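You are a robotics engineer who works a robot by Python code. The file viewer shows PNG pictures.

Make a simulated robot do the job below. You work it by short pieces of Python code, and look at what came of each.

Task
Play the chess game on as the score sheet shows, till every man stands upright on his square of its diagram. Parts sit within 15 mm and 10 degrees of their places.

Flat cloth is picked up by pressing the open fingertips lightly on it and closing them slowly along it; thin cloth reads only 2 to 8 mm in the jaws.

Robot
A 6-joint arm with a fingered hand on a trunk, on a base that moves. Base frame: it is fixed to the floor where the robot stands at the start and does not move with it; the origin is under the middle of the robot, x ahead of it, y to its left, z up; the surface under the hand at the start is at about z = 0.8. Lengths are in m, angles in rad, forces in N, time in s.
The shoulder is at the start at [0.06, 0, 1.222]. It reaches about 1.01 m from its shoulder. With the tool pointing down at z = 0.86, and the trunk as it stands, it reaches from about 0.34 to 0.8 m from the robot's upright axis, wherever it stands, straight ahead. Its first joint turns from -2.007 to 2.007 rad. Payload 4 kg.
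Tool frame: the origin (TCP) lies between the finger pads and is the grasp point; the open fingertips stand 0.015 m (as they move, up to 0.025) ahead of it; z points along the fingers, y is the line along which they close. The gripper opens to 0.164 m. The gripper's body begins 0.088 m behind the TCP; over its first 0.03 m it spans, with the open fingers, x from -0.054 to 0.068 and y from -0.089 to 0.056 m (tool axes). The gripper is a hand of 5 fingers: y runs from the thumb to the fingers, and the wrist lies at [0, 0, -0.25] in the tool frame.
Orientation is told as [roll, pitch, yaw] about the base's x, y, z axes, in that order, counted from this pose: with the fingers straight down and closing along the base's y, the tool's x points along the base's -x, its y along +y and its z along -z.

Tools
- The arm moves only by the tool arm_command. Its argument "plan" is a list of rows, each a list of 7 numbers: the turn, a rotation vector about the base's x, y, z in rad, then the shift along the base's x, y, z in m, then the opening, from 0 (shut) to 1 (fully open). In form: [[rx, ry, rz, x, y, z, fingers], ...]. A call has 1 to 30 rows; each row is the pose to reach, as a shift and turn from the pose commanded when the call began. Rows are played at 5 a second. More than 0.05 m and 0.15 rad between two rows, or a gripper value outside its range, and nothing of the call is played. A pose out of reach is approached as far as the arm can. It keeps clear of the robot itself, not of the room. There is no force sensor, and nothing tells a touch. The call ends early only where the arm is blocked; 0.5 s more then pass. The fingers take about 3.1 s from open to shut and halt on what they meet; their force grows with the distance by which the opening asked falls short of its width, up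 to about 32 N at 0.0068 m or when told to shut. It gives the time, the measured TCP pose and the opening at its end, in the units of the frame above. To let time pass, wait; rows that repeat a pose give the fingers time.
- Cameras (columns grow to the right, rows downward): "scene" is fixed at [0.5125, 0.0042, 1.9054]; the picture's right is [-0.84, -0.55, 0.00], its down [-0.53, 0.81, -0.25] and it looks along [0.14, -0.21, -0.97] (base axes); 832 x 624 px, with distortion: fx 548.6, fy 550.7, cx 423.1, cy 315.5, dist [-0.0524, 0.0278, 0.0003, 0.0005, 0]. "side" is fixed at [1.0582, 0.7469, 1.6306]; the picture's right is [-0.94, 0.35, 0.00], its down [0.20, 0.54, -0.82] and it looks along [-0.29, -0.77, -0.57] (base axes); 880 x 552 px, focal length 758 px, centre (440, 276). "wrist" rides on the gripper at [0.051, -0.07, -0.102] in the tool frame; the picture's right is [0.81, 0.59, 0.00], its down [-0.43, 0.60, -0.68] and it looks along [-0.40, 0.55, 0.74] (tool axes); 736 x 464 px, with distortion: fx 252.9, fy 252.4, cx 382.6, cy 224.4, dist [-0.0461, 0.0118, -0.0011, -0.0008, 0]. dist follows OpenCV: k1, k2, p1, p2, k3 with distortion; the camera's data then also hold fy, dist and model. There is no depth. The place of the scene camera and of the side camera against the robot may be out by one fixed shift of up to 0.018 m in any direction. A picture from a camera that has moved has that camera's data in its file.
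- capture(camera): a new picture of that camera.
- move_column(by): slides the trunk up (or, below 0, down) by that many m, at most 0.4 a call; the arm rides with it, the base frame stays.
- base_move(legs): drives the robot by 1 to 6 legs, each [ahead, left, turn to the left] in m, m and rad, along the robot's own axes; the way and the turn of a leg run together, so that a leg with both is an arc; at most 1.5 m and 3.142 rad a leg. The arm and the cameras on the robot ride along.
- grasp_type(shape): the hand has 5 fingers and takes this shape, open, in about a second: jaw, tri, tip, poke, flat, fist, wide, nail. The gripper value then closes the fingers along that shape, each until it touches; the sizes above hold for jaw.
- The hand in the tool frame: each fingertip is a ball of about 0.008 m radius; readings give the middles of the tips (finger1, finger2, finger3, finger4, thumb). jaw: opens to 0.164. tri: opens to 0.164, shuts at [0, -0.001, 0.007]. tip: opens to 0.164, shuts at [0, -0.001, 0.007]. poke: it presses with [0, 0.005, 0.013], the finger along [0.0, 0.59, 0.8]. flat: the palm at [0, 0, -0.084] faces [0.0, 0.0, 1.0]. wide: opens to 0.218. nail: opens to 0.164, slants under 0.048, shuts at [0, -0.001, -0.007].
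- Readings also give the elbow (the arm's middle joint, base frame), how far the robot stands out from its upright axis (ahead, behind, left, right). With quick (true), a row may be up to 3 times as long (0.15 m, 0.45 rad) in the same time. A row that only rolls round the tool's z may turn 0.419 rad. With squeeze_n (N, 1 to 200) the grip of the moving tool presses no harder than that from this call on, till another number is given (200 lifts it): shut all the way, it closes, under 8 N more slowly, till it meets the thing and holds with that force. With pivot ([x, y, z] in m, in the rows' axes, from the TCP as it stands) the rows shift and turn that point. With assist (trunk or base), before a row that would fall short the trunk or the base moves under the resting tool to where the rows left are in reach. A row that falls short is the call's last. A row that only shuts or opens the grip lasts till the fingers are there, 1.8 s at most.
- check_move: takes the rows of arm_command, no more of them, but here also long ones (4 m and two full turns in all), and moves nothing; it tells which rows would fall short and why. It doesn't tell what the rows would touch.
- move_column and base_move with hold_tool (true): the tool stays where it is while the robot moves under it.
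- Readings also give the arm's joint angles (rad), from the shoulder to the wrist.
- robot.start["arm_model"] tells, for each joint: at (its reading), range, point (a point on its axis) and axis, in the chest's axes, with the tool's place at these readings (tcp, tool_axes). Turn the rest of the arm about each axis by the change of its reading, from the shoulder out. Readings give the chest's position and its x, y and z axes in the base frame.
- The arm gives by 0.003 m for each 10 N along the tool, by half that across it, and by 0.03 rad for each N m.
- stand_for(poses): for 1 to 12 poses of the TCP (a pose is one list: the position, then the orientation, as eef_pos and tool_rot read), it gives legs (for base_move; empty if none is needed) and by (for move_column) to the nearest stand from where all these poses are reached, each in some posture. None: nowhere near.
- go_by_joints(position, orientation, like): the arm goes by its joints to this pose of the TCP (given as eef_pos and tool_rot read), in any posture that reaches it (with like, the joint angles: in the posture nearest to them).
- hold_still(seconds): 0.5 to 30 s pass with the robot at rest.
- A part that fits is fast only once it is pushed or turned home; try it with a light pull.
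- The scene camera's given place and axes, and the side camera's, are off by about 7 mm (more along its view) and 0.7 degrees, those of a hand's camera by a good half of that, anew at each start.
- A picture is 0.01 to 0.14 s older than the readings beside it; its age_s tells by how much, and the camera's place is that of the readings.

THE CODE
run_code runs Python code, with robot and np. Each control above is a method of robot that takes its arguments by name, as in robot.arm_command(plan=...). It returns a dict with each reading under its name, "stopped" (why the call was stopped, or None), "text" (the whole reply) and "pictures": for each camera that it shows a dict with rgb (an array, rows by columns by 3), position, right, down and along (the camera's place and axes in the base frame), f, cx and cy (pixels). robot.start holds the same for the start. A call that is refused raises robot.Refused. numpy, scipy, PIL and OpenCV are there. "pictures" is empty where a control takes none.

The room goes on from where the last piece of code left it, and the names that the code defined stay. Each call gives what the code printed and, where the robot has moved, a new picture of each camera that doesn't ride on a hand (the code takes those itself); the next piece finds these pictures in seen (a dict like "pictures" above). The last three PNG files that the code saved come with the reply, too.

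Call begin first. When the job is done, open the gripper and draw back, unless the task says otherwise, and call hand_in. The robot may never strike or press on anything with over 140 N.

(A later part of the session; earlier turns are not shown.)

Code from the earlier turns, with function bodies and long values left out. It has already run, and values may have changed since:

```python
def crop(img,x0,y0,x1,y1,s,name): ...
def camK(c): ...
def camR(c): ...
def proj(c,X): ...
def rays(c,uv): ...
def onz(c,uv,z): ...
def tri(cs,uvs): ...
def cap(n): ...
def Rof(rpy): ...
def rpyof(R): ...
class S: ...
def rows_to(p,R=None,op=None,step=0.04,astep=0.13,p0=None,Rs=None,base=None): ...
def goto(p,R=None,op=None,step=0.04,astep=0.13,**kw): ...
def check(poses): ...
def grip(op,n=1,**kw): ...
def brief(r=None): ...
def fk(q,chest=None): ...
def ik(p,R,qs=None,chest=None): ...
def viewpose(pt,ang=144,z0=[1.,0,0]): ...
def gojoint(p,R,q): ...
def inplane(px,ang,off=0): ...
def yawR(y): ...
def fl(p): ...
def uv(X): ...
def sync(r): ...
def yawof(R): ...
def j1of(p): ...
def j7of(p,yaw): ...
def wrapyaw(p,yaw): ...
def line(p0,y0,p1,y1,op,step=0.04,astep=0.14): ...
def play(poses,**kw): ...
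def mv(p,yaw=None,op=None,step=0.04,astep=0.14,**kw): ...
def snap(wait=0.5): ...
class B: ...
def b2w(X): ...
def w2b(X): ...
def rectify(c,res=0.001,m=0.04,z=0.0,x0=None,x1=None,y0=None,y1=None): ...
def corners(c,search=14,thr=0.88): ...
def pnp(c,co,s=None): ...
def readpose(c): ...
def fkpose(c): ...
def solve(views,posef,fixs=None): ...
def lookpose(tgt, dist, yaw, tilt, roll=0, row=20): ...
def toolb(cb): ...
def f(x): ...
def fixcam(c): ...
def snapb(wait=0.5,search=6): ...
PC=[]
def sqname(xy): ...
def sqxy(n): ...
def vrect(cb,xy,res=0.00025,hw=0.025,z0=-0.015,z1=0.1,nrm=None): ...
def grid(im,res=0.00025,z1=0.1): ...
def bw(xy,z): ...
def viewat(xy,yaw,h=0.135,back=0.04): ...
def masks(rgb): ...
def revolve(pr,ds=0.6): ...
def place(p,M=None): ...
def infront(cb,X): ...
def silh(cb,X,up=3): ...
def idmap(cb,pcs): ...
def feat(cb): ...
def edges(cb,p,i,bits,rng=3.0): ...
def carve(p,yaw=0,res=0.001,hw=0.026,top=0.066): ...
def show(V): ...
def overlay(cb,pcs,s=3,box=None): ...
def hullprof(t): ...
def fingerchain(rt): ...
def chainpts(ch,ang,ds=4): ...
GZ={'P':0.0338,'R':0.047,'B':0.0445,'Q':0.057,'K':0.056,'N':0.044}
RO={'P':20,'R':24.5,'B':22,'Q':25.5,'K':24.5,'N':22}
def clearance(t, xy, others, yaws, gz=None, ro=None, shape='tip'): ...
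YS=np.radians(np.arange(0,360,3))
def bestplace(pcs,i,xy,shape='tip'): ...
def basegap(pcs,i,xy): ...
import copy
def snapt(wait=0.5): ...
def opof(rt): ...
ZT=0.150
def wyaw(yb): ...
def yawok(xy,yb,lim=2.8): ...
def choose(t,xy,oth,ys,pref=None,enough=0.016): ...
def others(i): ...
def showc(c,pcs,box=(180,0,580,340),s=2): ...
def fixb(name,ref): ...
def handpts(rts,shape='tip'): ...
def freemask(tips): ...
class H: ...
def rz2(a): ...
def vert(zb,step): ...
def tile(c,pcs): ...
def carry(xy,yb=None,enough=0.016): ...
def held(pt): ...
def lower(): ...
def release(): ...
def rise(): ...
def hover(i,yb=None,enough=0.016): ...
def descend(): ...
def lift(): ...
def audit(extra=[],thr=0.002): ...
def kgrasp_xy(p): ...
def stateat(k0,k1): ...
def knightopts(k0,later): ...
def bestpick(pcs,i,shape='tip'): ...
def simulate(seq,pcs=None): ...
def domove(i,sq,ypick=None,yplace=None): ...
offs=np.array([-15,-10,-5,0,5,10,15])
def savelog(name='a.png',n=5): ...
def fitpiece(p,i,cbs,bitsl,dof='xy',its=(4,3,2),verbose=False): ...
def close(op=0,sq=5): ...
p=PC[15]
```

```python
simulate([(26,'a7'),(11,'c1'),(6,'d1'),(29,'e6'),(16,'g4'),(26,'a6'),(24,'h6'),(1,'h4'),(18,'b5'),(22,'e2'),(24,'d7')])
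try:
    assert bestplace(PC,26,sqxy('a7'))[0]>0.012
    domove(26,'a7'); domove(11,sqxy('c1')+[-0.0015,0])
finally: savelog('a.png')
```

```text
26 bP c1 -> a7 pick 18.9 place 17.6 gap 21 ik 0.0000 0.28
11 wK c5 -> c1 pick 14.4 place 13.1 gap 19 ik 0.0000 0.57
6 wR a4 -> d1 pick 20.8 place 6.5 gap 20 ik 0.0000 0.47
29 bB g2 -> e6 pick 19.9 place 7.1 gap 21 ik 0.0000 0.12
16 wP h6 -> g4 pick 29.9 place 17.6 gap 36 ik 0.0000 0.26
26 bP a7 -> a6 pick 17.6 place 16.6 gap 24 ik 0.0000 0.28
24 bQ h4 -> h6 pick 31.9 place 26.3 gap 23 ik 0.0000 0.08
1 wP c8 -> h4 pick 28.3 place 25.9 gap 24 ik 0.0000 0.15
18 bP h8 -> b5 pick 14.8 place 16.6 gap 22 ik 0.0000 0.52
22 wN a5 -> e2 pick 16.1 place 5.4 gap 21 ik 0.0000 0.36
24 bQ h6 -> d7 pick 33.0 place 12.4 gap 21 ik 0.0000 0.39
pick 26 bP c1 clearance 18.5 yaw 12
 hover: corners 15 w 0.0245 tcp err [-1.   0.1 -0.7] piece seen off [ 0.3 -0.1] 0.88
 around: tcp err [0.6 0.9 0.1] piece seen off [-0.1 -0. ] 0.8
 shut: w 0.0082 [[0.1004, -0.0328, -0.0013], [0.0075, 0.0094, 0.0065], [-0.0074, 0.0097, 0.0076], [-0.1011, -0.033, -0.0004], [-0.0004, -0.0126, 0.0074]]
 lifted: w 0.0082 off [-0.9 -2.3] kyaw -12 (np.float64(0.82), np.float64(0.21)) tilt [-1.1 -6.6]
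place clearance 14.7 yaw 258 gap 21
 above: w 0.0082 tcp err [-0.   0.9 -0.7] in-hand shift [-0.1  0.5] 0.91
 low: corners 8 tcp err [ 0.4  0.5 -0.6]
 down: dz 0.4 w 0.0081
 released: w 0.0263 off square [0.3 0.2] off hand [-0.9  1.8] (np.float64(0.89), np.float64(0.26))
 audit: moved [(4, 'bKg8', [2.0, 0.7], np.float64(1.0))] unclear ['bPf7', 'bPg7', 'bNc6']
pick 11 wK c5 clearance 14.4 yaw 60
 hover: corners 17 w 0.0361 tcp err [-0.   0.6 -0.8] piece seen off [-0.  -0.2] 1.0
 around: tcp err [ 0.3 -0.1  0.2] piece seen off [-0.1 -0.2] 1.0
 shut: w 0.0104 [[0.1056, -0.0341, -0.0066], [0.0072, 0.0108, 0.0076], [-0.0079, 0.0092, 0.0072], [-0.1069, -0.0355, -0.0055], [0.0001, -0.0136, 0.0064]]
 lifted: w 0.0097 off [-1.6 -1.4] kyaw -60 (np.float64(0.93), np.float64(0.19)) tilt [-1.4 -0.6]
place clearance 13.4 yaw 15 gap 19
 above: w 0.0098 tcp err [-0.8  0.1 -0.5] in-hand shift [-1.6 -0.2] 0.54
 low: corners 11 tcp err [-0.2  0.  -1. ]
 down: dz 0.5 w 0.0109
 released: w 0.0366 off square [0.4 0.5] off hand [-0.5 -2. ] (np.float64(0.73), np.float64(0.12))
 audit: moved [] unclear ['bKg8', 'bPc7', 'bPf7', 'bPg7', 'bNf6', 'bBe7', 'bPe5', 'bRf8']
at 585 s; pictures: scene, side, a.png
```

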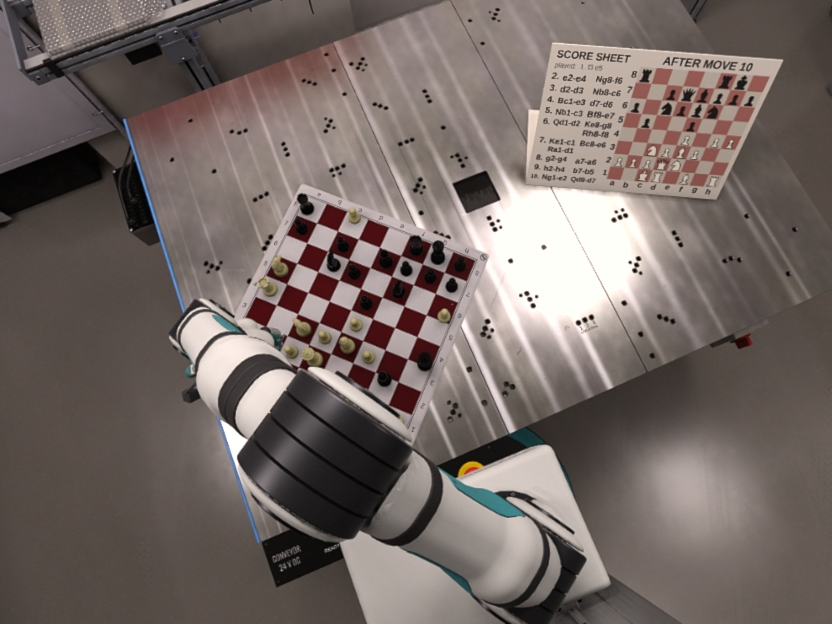

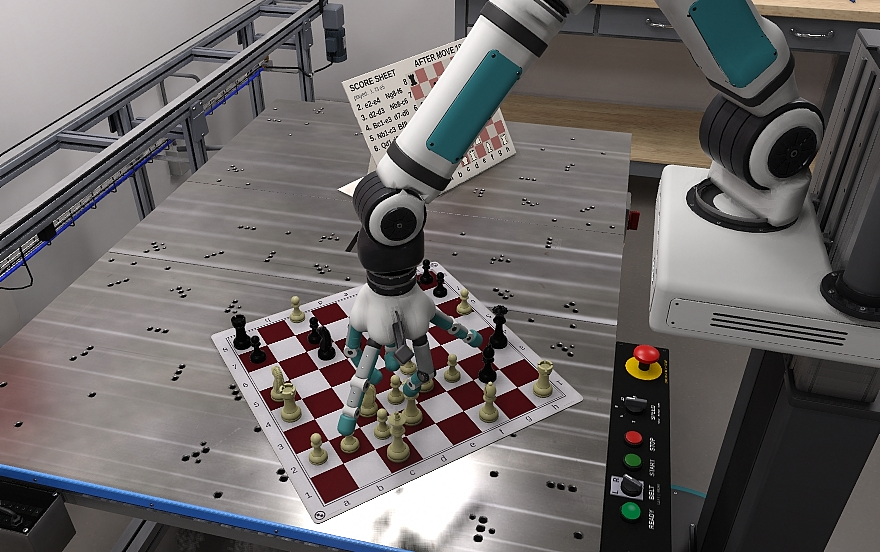

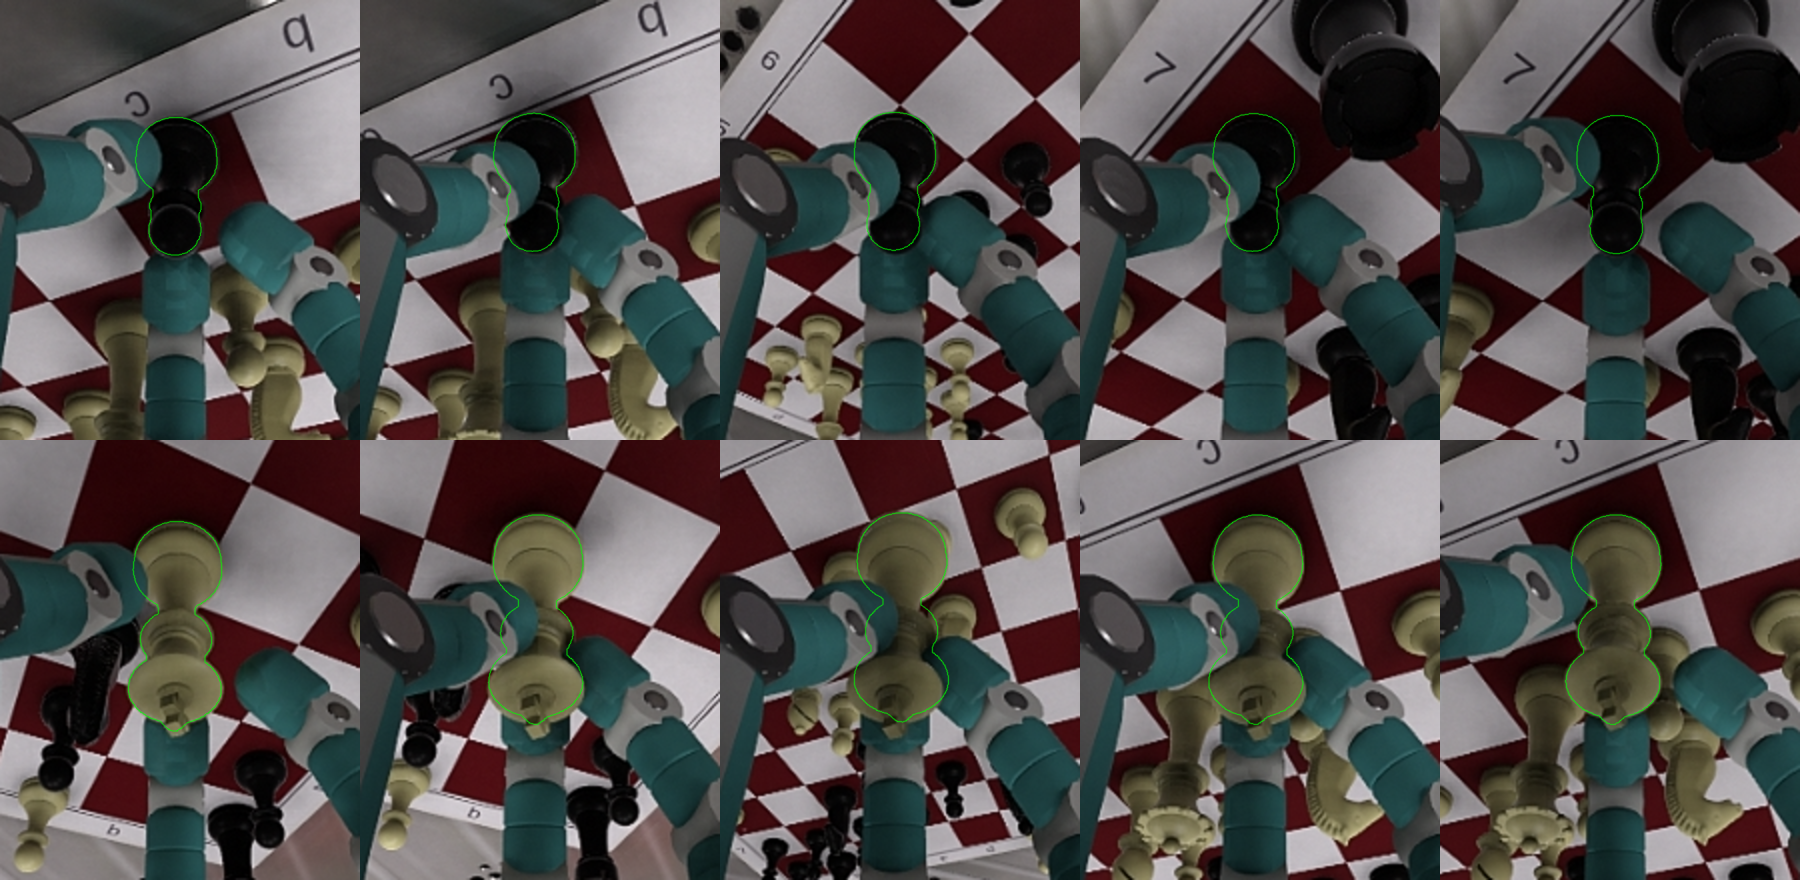

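```python
def survey(plan,dof='xy',update=True):
    vert(ZT,0.03); robot.grasp_type(shape='wide'); S.op=1.0; L=[]
    for yaw,xy in plan:
        p=viewat(xy,yaw,h=0.14); yy=wrapyaw(p,yaw)
        if abs(j7of(p,yy))>2.85: yy+=np.sign(j7of(p,yy))*(abs(j7of(p,yy))-2.85)
        q,e,m=ik(p,yawR(yy),[j1of(p),0.3,0,1.8,0,1.0,j7of(p,yy)])
        if e>1e-4 or m<0.05: print('skip',xy); continue
        mv(p,yy); L.append(snapt())
    cbs=[c['b'] for c in L]; bl=[idmap(cb,PC) for cb in cbs]; out=[]
    for i,p in enumerate(PC):
        q=copy.deepcopy(p); st=fitpiece(q,i,cbs,bl,dof=dof+('r' if p['t'][1]=='N' else ''))
        d=(q['xy']-p['xy'])*1000; o=(q['xy']-sqxy(sqname(q['xy'])))*1000
        print(i,p['t'],sqname(q['xy']),'off',np.round(o,1),'change',np.round(d,1),'tilt %.1f'%np.degrees(np.linalg.norm(q['tilt'])) if 't' in dof else '','frac %.2f views %d'%(st['frac'],st['nv']) if st else None,'yaw %.0f'%(np.degrees(q['yaw'])%360) if p['t'][1]=='N' else '')
        if update and st and st['frac']>0.6: p['xy']=q['xy']; p['yaw']=q['yaw']
    return L
PLAN=[(-2.19-1.6,(0.12,0.08)),(-2.19-1.6,(0.28,0.1)),(-2.19-1.6,(0.28,0.3)),(-2.19-1.6,(0.1,0.3)),(-2.19+0.3,(0.1,0.3)),(-2.19+0.3,(0.3,0.3)),(-2.19+0.3,(0.2,0.08)),(-2.19+2.2,(0.3,0.1)),(-2.19+2.2,(0.1,0.1)),(-2.19+2.2,(0.22,0.3))]
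SV2=survey(PLAN)
vert(ZT,0.03); robot.grasp_type(shape='tip'); S.op=1.0; grip(opof(25),2)
for i,sq in [(6,'d1'),(29,'e6')]:
    c=clearance(PC[i]['t'][1],sqxy(sq),others(i),YS); print(sq,[(int(round(np.degrees(y))),round(float(x)*1000,1),bool(yawok(sqxy(sq),y))) for y,x in zip(YS,c) if x>0.004])
```

```text
0 bR a8 off [-9.4 -2.5] change [ 0.  -0.2]  frac 0.97 views 4 
1 wP c8 off [-3.3 16.6] change [0. 0.]  frac 0.99 views 5 
2 wQ d2 off [-0.7  1.6] change [-0.2  0.2]  frac 0.86 views 6 
3 wP e4 off [-1.8 -0.8] change [-0.2 -0. ]  frac 1.00 views 8 
4 bK g8 off [-0.8 -0. ] change [1.8 0.1]  frac 0.97 views 4 
5 bP c7 off [ 0.9 -3.2] change [-0. -0.]  frac 0.98 views 5 
6 wR a4 off [-2.1  0.3] change [-0.3  0.1]  frac 0.98 views 6 
7 bP f7 off [-1.8 -1.4] change [-0.1 -0. ]  frac 0.98 views 7 
8 bP g7 off [1.3 2. ] change [ 0.  -0.1]  frac 0.93 views 5 
9 bP h7 off [0.1 1.5] change [-0.2 -0.1]  frac 1.00 views 4 
10 bN f6 off [ 1.3 -1.6] change [-0.3 -0.4]  frac 0.89 views 9 yaw 268
11 wK c1 off [-1.   0.3] change [ 0.1 -0.2]  frac 0.97 views 5 
12 bN c6 off [0.4 0.2] change [-0.1  0.2]  frac 0.94 views 6 yaw 105
13 bB e7 off [ 0.6 -0.8] change [ 0.3 -0.3]  frac 0.93 views 6 
14 bP e5 off [-1.  -0.6] change [-0.1 -0. ]  frac 0.96 views 9 
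15 wN c3 off [ 1.  -0.2] change [ 0.  -0.1]  frac 0.98 views 6 yaw 155
16 wP h6 off [  9.9 -14.6] change [ 0.  -0.1]  frac 0.99 views 6 
17 wB e3 off [0.4 2.4] change [-0.1  0.1]  frac 1.00 views 9 
18 bP h8 off [-0.3  1.1] change [1.  0.7]  frac 0.95 views 3 
19 wP a2 off [-1.3  2. ] change [0.1 0. ]  frac 1.00 views 5 
20 wP b2 off [-3.5 -0.9] change [-0.1  0. ]  frac 1.00 views 5 
21 wP c2 off [-0.9 -2.4] change [ 0. -0.]  frac 1.00 views 5 
22 wN a5 off [-0.  -1.2] change [-0.2  0.3]  frac 0.96 views 6 yaw 90
23 wP f3 off [-0.4 -2. ] change [0.1 0. ]  frac 1.00 views 7 
24 bQ h4 off [ 10.4 -20.5] change [-0.1 -0.1]  frac 0.89 views 6 
25 wP d3 off [-0.4  0.6] change [0. 0.]  frac 0.99 views 8 
26 bP a7 off [0.4 0. ] change [ 0.1 -0.1]  frac 0.96 views 4 
27 bP d6 off [-0.8  0.4] change [0.2 0.2]  frac 0.92 views 6 
28 bR f8 off [-0.4  0.1] change [-0.3 -0.6]  frac 0.92 views 6 
29 bB g2 off [-2.4 18.6] change [0.1 0.1]  frac 0.96 views 4 
30 wB f1 off [ 1.3 -3. ] change [0.  0.2]  frac 1.00 views 5 
31 wR h1 off [ 3.6 -1.6] change [-0.1  0.1]  frac 0.97 views 4 
d1 [(0, 6.5, True), (93, 4.3, True), (213, 4.2, True), (237, 4.3, True), (357, 4.2, True)]
e6 [(0, 5.9, True), (3, 6.2, True), (6, 6.4, True), (9, 4.6, True), (108, 4.3, True), (111, 5.7, True), (114, 7.3, True), (117, 6.9, True), (120, 6.5, True), (123, 6.2, True), (126, 6.1, True), (129, 6.2, True), (132, 6.6, True), (135, 6.6, True), (138, 6.2, True), (141, 6.0, True), (144, 5.9, True), (147, 6.2, True), (150, 6.4, True), (153, 4.6, True), (252, 4.3, True), (255, 5.7, True), (258, 7.3, True), (261, 6.9, True), (264, 6.5, True), (267, 6.2, True), (270, 6.1, True), (273, 6.2, True)]
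at 617 s; pictures: scene, side
```

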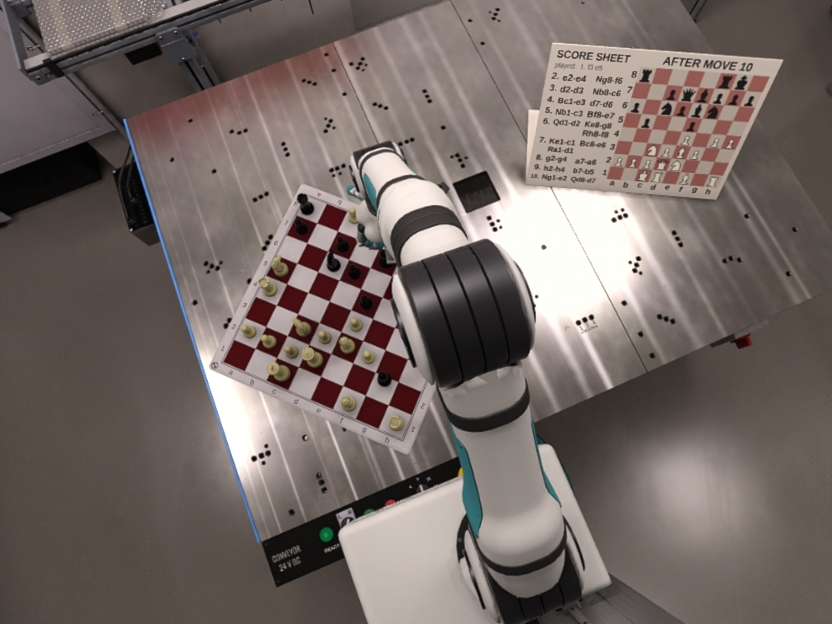

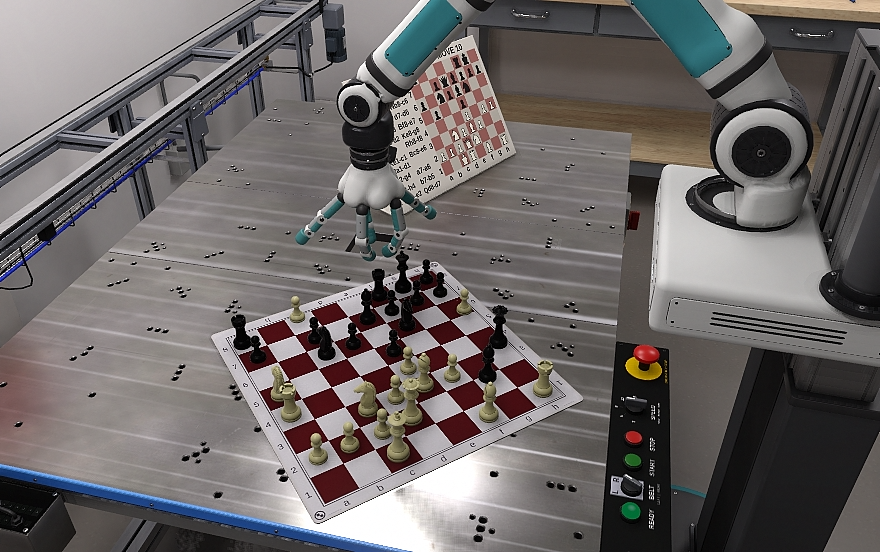

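```python
def optplace(sq,maxoff=0.003):
    i=H.i; t=PC[i]['t'][1]; xy=sqxy(sq); c=clearance(t,xy,others(i),YS); c[[not yawok(xy,y) for y in YS]]=-1
    ys=np.unique(np.round(np.concatenate([YS[k]+np.radians([-2,-1,0,1]) for k in np.argsort(-c)[:8]]),4)); best=(-1,)
    for d in [np.zeros(2)]+[maxoff*np.array([np.cos(a),np.sin(a)]) for a in np.radians(np.arange(0,360,45))]:
        cc=clearance(t,xy+d,others(i),ys)
        for k in np.argsort(-cc)[:3]:
            tot=d+rz2(ys[k])@H.off; s=cc[k]-0.15*np.linalg.norm(tot)
            if s>best[0]: best=(s,cc[k],ys[k],xy+tot)
    print('opt: clearance %.1f yaw %.0f piece offset'%(best[1]*1000,np.degrees(best[2])),np.round((best[3]-xy)*1000,1)); return best[3],best[2]
try:
    hover(6); descend(); close(); lift(); xy,yb=optplace('d1'); carry(xy,yb); lower(); release(); rise(); audit()
finally: savelog('a.png')
```

```text
pick 6 wR a4 clearance 18.4 yaw 117
 hover: corners 11 w 0.0336 tcp err [-0.8 -0.1  0.2] piece seen off [0.3 0.1] 0.97
 around: tcp err [ 0.6  0.7 -1.3] piece seen off [ 0.2 -0.2] 0.97
 shut: w 0.0196 [[0.0983, -0.0321, 0.0016], [0.0101, 0.0142, 0.0063], [-0.0114, 0.0143, 0.007], [-0.0993, -0.0335, -0.0013], [-0.0005, -0.0174, 0.0058]]
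 lifted: w 0.0196 off [-0.4  0.3] kyaw -45 (np.float64(0.94), np.float64(0.12)) tilt [-0.2 -0.5]
opt: clearance 8.6 yaw 1 piece offset [-0.4 -2.7]
place clearance 8.1 yaw 1 gap 20
 above: w 0.0196 tcp err [-0.6 -0.1 -0.5] in-hand shift [-0.2  0.1] 0.59
 low: corners 13 tcp err [-0.3 -0.3 -0.8]
 down: dz 0.6 w 0.0191
 released: w 0.0345 off square [-0.6 -0.6] off hand [-0.6 -0.6] (np.float64(0.78), np.float64(0.18))
 audit: moved [] unclear ['bKg8', 'bPc7', 'bPg7', 'bPh7', 'bNf6', 'bPe5', 'wPh6', 'bPh8', 'wPf3']
at 641 s; pictures: scene, side, a.png
```

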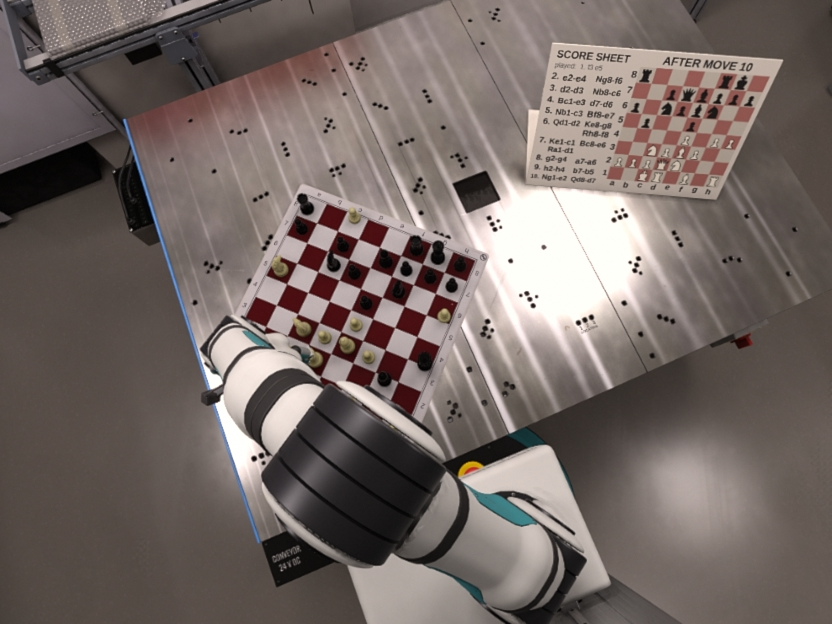

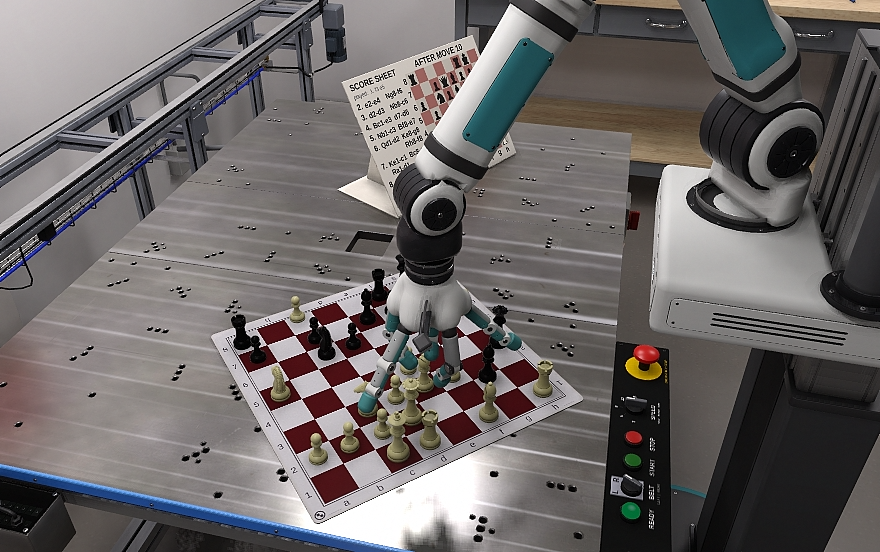

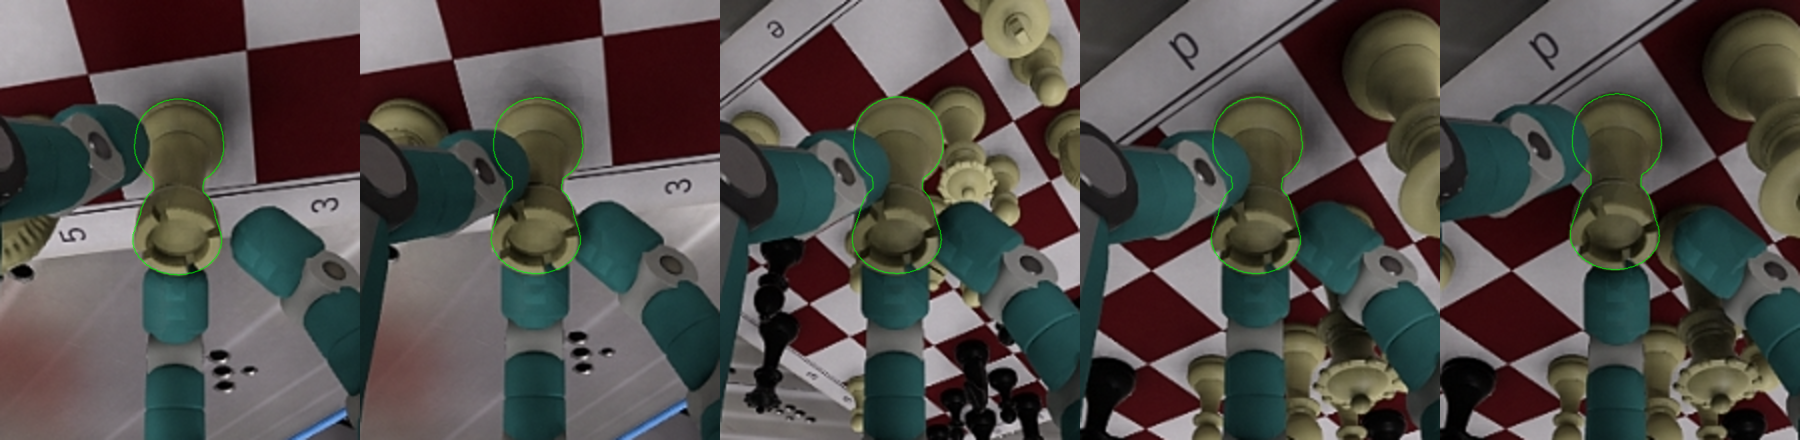

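```python
try:
    hover(29); descend(); close(); lift(); xy,yb=optplace('e6',0.002); carry(xy,yb); lower(); release(); rise(); audit()
finally: savelog('a.png')
brief()
```

```text
pick 29 bB g2 clearance 19.7 yaw 288
 hover: corners 8 w 0.0299 tcp err [-0.1 -0.7 -0.1] piece seen off [-0.5  0. ] 0.99
 around: tcp err [ 0.7 -0.3 -0.1] piece seen off [-0.3  0.2] 0.91
 shut: w 0.0127 [[0.1046, -0.0341, -0.0026], [0.0089, 0.0109, 0.0067], [-0.0081, 0.0114, 0.0062], [-0.1055, -0.0338, -0.0042], [0.0003, -0.0137, 0.0064]]
 lifted: w 0.0127 off [ 0.4 -0.3] kyaw -288 (np.float64(0.81), np.float64(0.14)) tilt [-1.6  0.2]
opt: clearance 8.2 yaw 261 piece offset [1.1 1. ]
place clearance 7.9 yaw 261 gap 19
 above: w 0.0122 tcp err [-0.  -0.8  0. ] in-hand shift [0.3 0.6] 0.85
 low: corners 22 tcp err [-0.2 -0.4  0.2]
 down: dz 0.3 w 0.0128
 released: w 0.0299 off square [ 0.3 -0.1] off hand [-0.2 -0.1] (np.float64(0.96), np.float64(0.23))
 audit: moved [] unclear ['wQd2', 'bPc7']
t 664.8 pos [0.7946, -0.2413, 0.9522] rot [0.005, 0.002, 1.591] w 0.0299 q [-0.056, 0.602, 0.0, 1.847, -0.003, 0.693, 2.562] trunk [-0.75, 0.24]
at 665 s; pictures: scene, side, a.png
```

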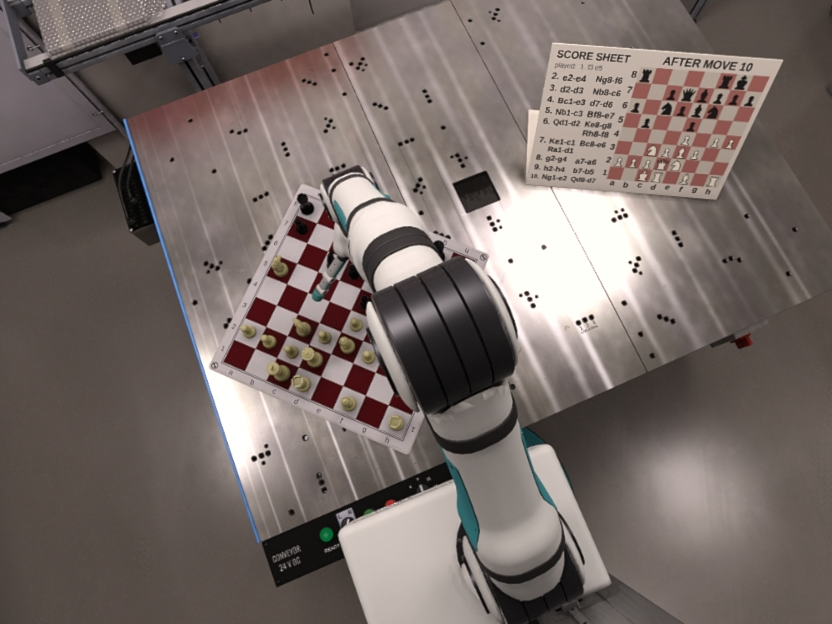

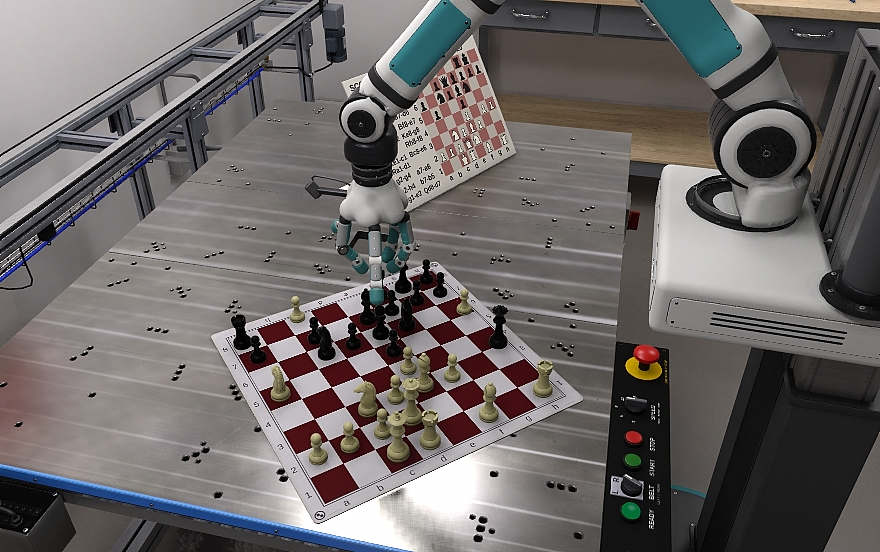

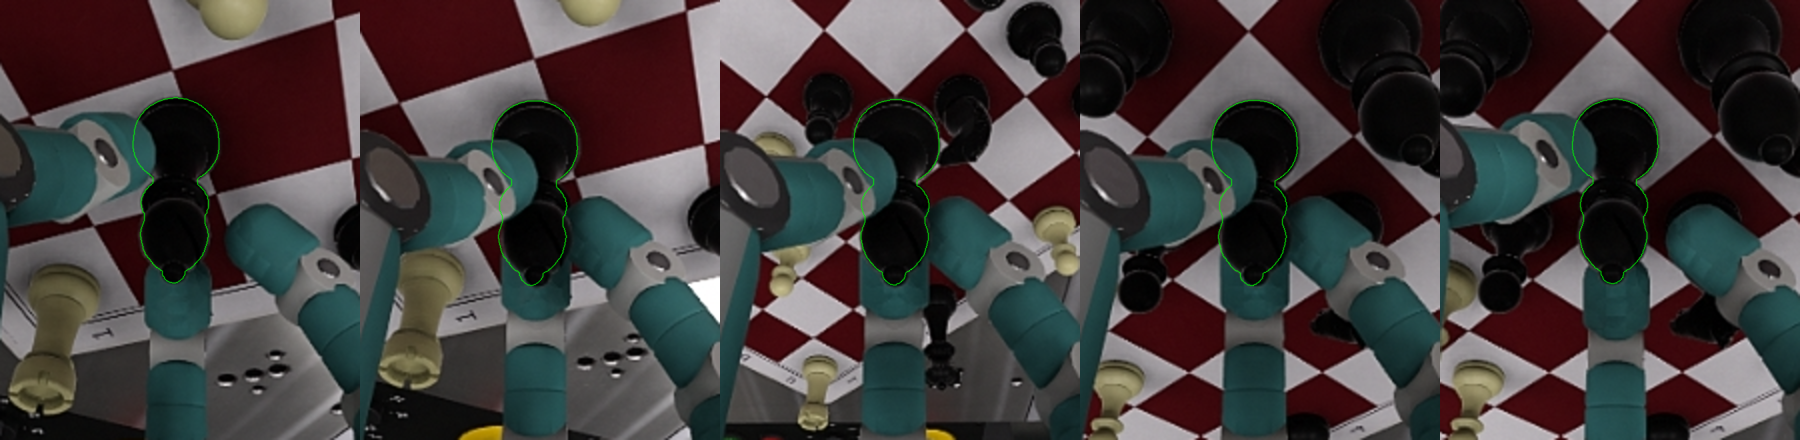

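```python
try:
    domove(16,'g4'); domove(26,'a6')
finally: savelog('a.png')
```

```text
pick 16 wP h6 clearance 27.0 yaw 234
 hover: corners 12 w 0.0257 tcp err [ 0.9 -0.9 -0.2] piece seen off [0. 0.] 1.0
 around: tcp err [-0.8 -0.4  0.6] piece seen off [ 0.1 -0. ] 1.0
 shut: w 0.0094 [[0.1005, -0.0335, -0.0008], [0.0081, 0.0103, 0.0062], [-0.0069, 0.01, 0.0064], [-0.0996, -0.0325, -0.0014], [0.0, -0.0132, 0.0061]]
 lifted: w 0.0094 off [-2.  -1.1] kyaw -234 (np.float64(1.0), np.float64(0.18)) tilt [ 3.4 -3.5]
place clearance 17.6 yaw 111 gap 36
 above: w 0.0092 tcp err [-0.6 -0.5  0.3] in-hand shift [0.7 0.3] 0.93
 low: corners 16 tcp err [ 0.2 -0.3 -0.2]
 down: dz 0.5 w 0.0092
 released: w 0.0261 off square [-1.1  0.4] off hand [ 1.3 -1. ] (np.float64(0.92), np.float64(0.23))
 audit: moved [] unclear ['bPf7']
pick 26 bP a7 clearance 17.7 yaw 105
 hover: corners 6 w 0.0261 tcp err [-0.4  1.5 -1.3] piece seen off [ 0.6 -0.2] 0.85
 around: tcp err [ 0.4 -1.5  1.3] piece seen off [-0.3 -0.8] 0.76
 shut: w 0.0095 [[0.1032, -0.0328, -0.0028], [0.0079, 0.0101, 0.0064], [-0.0072, 0.011, 0.0068], [-0.1021, -0.0336, -0.0018], [0.0007, -0.0134, 0.0067]]
 lifted: w 0.0088 off [-0.7 -1.2] kyaw 141 (np.float64(0.79), np.float64(0.18)) tilt [ 7.7 -1.8]
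place clearance 16.6 yaw 81 gap 24
 above: w 0.0087 tcp err [ 0.   0.8 -0.1] in-hand shift [-0.2 -0.7] 0.98
 low: corners 7 tcp err [-0.   0.8 -0.6]
 down: dz 0.8 w 0.0096
 released: w 0.0251 off square [-0.6 -0.8] off hand [ 0.5 -0.9] (np.float64(0.95), np.float64(0.21))
 audit: moved [] unclear ['wQd2', 'bPf7', 'bPg7', 'bPe5', 'wPc2', 'bRf8', 'bBe6']
at 715 s; pictures: scene, side, a.png
```

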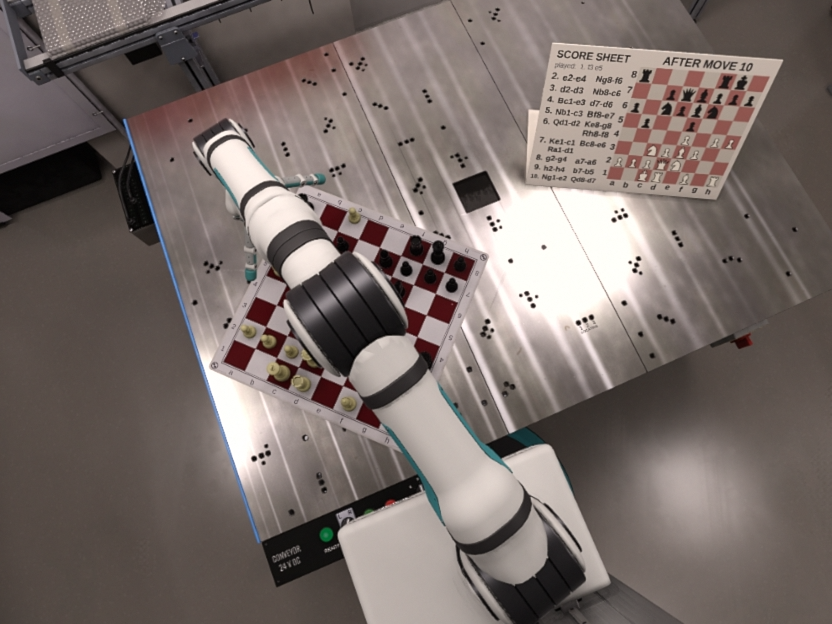

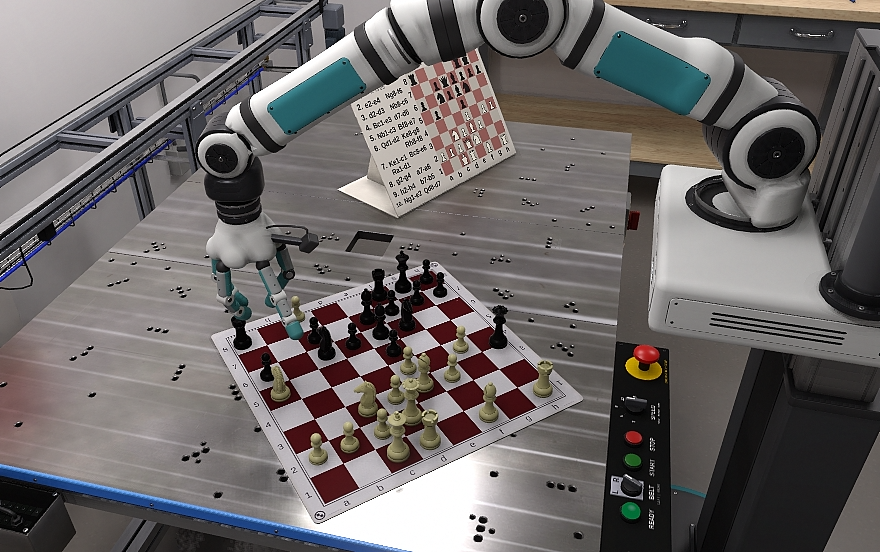

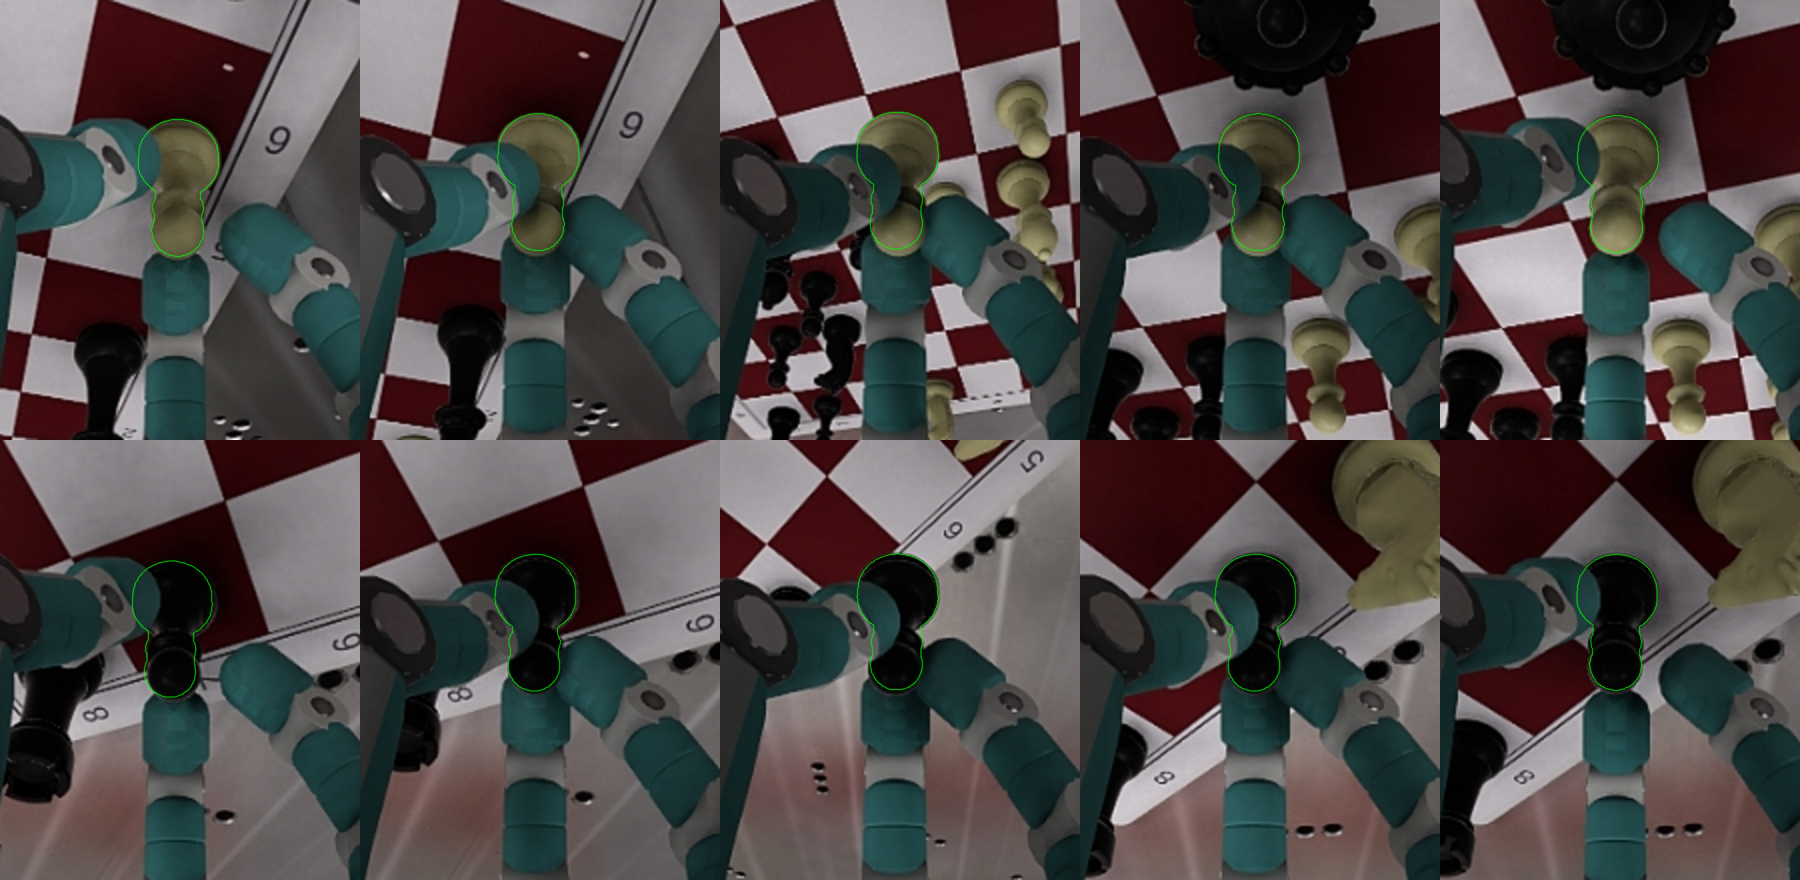

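```python
try:
    domove(24,'h6'); domove(1,'h4')
finally: savelog('a.png')
```

```text
pick 24 bQ h4 clearance 25.4 yaw 90
 hover: corners 19 w 0.037 tcp err [-0.2 -0.9 -0.8] piece seen off [ 0.5 -0.4] 0.82
 around: tcp err [-0.2  1.   0.3] piece seen off [0.2 0.2] 0.76
 shut: w 0.0112 [[0.1071, -0.0336, -0.0059], [0.0089, 0.0116, 0.0078], [-0.008, 0.0126, 0.0069], [-0.106, -0.0347, -0.0063], [-0.0002, -0.0134, 0.0069]]
 lifted: w 0.011 off [-1.8  0.4] kyaw -90 (np.float64(0.84), np.float64(0.31)) tilt [-0.7 -0.3]
place clearance 25.9 yaw 84 gap 23
 above: w 0.0111 tcp err [ 0.  -0.1 -0.9] in-hand shift [0.  0.1] 0.84
 low: corners 9 tcp err [ 1.   0.7 -0.1]
 down: dz -0.0 w 0.0111
 released: w 0.0367 off square [-0.4 -1.1] off hand [ 0.1 -2.3] (np.float64(0.74), np.float64(0.26))
 audit: moved [] unclear ['bPc7']
pick 1 wP c8 clearance 29.1 yaw 45
 hover: corners 7 w 0.0246 tcp err [ 0.6  1.2 -0.5] piece seen off [ 0.2 -0.2] 1.0
 around: tcp err [-0.6 -1.2  0.5] piece seen off [-0.8 -0.5] 0.98
 shut: w 0.0084 [[0.1074, -0.0346, -0.0059], [0.0081, 0.0102, 0.0069], [-0.0082, 0.0094, 0.0074], [-0.1071, -0.0349, -0.0057], [-0.0005, -0.0135, 0.0069]]
 lifted: w 0.0084 off [-1.9 -0.9] kyaw -45 (np.float64(0.98), np.float64(0.15)) tilt [-4.4  4. ]
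place clearance 25.4 yaw 330 gap 25
 above: w 0.0081 tcp err [ 0.9 -0.8 -0.1] in-hand shift [ 0.4 -0.2] 1.0
 low: corners 9 tcp err [ 0.1 -0.2  0. ]
 down: dz 0.8 w 0.0081
 released: w 0.0255 off square [ 1.7 -0.6] off hand [-0.8  0.4] (np.float64(0.98), np.float64(0.14))
 audit: moved [] unclear ['wQd2', 'bPc7', 'bPf7', 'bPg7', 'bPe5', 'bPh8', 'wPc2', 'bBe6']
at 762 s; pictures: scene, side, a.png
```

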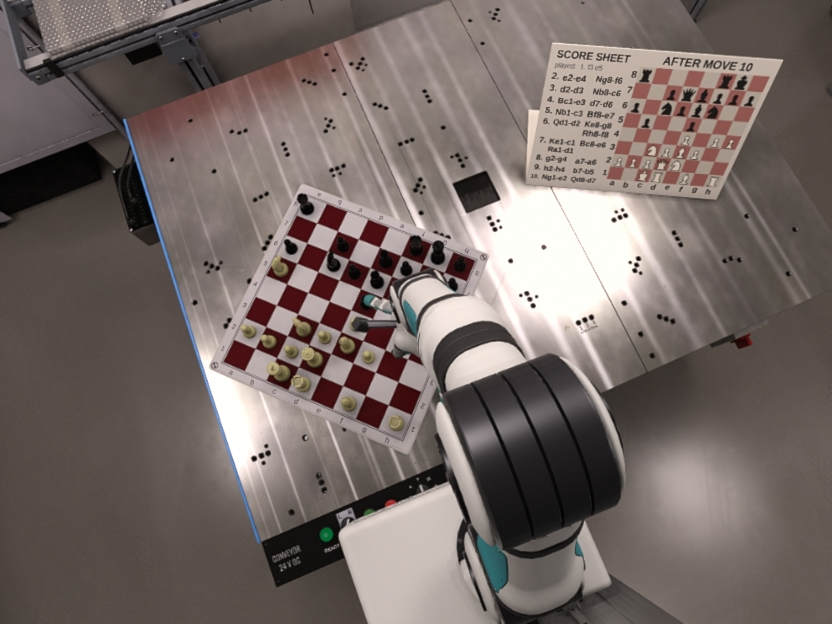

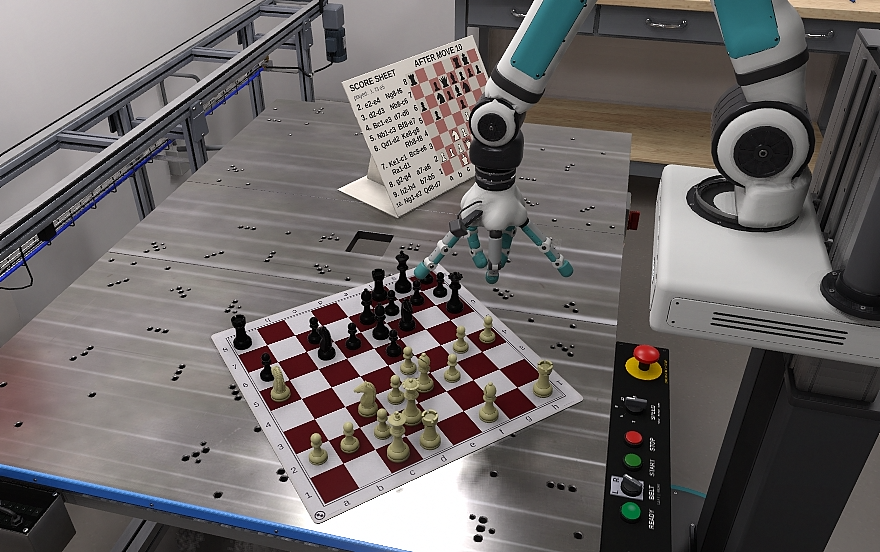

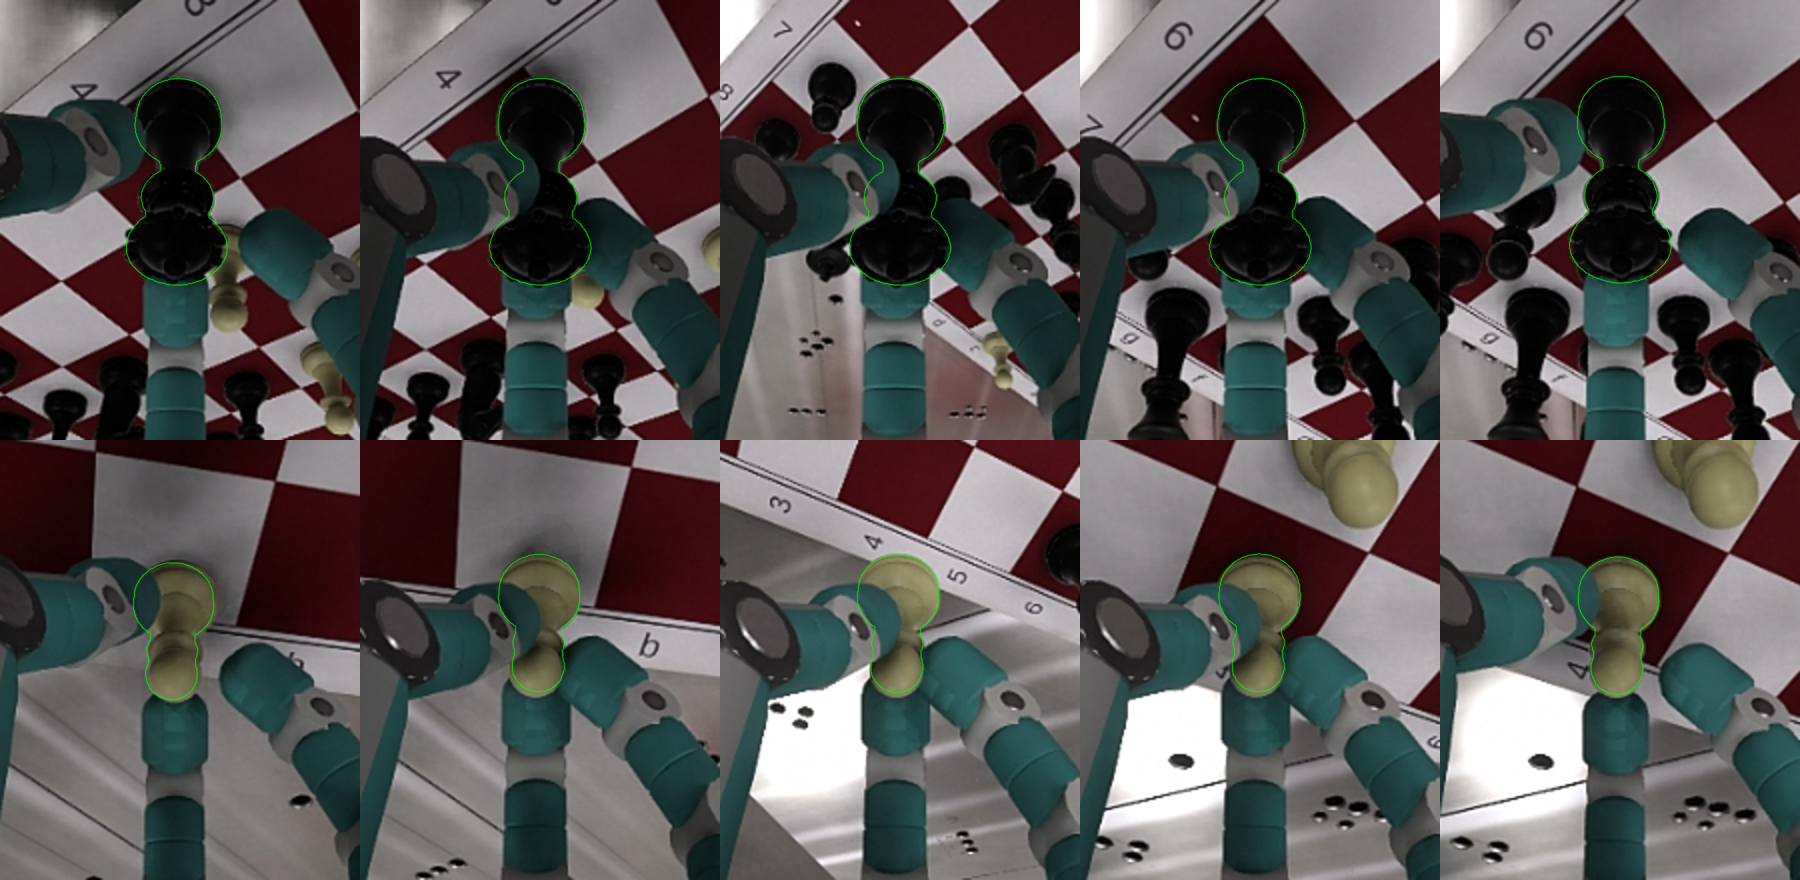

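```python
try:
    domove(18,'b5')
finally: savelog('a.png')
p=PC[22]
for b in (0,180): print(b,np.round(clearance('N',kgrasp_xy(p),others(22),p['yaw']+np.radians(b+offs))*1000,1),yawok(p['xy'],p['yaw']+np.radians(b)))
for d in [(0,0),(0.003,0),(0.002,-0.002),(0,-0.003),(0.003,0.002)]:
    c=clearance('N',sqxy('e2')+d,others(22),YS); print(d,[(int(round(np.degrees(y))),round(float(x)*1000,1),int(yawok(sqxy('e2'),y))) for y,x in zip(YS,c) if x>0.004])
```

```text
pick 18 bP h8 clearance 14.3 yaw 318
 hover: corners 5 w 0.0255 tcp err [-0. -0. -0.] piece seen off [-0.4 -0.1] 0.95
 around: tcp err [0. 0. 0.] piece seen off [-0.2  1. ] 0.49
 shut: w 0.0103 [[0.0988, -0.0333, 0.0001], [0.0097, 0.0105, 0.0063], [-0.0077, 0.01, 0.0066], [-0.1004, -0.0317, -0.0007], [0.0002, -0.0114, 0.0051]]
 lifted: w 0.0102 off [-2.8 -0. ] kyaw -261 (np.float64(0.48), np.float64(0.13)) tilt [-6.7 -4.1]
Traceback (most recent call last):
  File "code55", line 3, in <module>
    domove(18,'b5')
    ~~~~~~^^^^^^^^^
  File "code37", line 3, in domove
    hover(i,ypick); descend(); close(); lift(); carry(sqxy(sq) if isinstance(sq,str) else sq,yplace); lower(); release(); rise(); audit()
                                        ~~~~^^
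  File "code30", line 33, in lift
    assert s is not None and s['frac']>0.6 and np.linalg.norm(H.off)<0.006
           ^^^^^^^^^^^^^^^^^^^^^^^^^^^^^^^^^^^^^^^^^^^^^^^^^^^^^^^^^^^^^^^
AssertionError
at 772 s; pictures: scene, side, a.png
```

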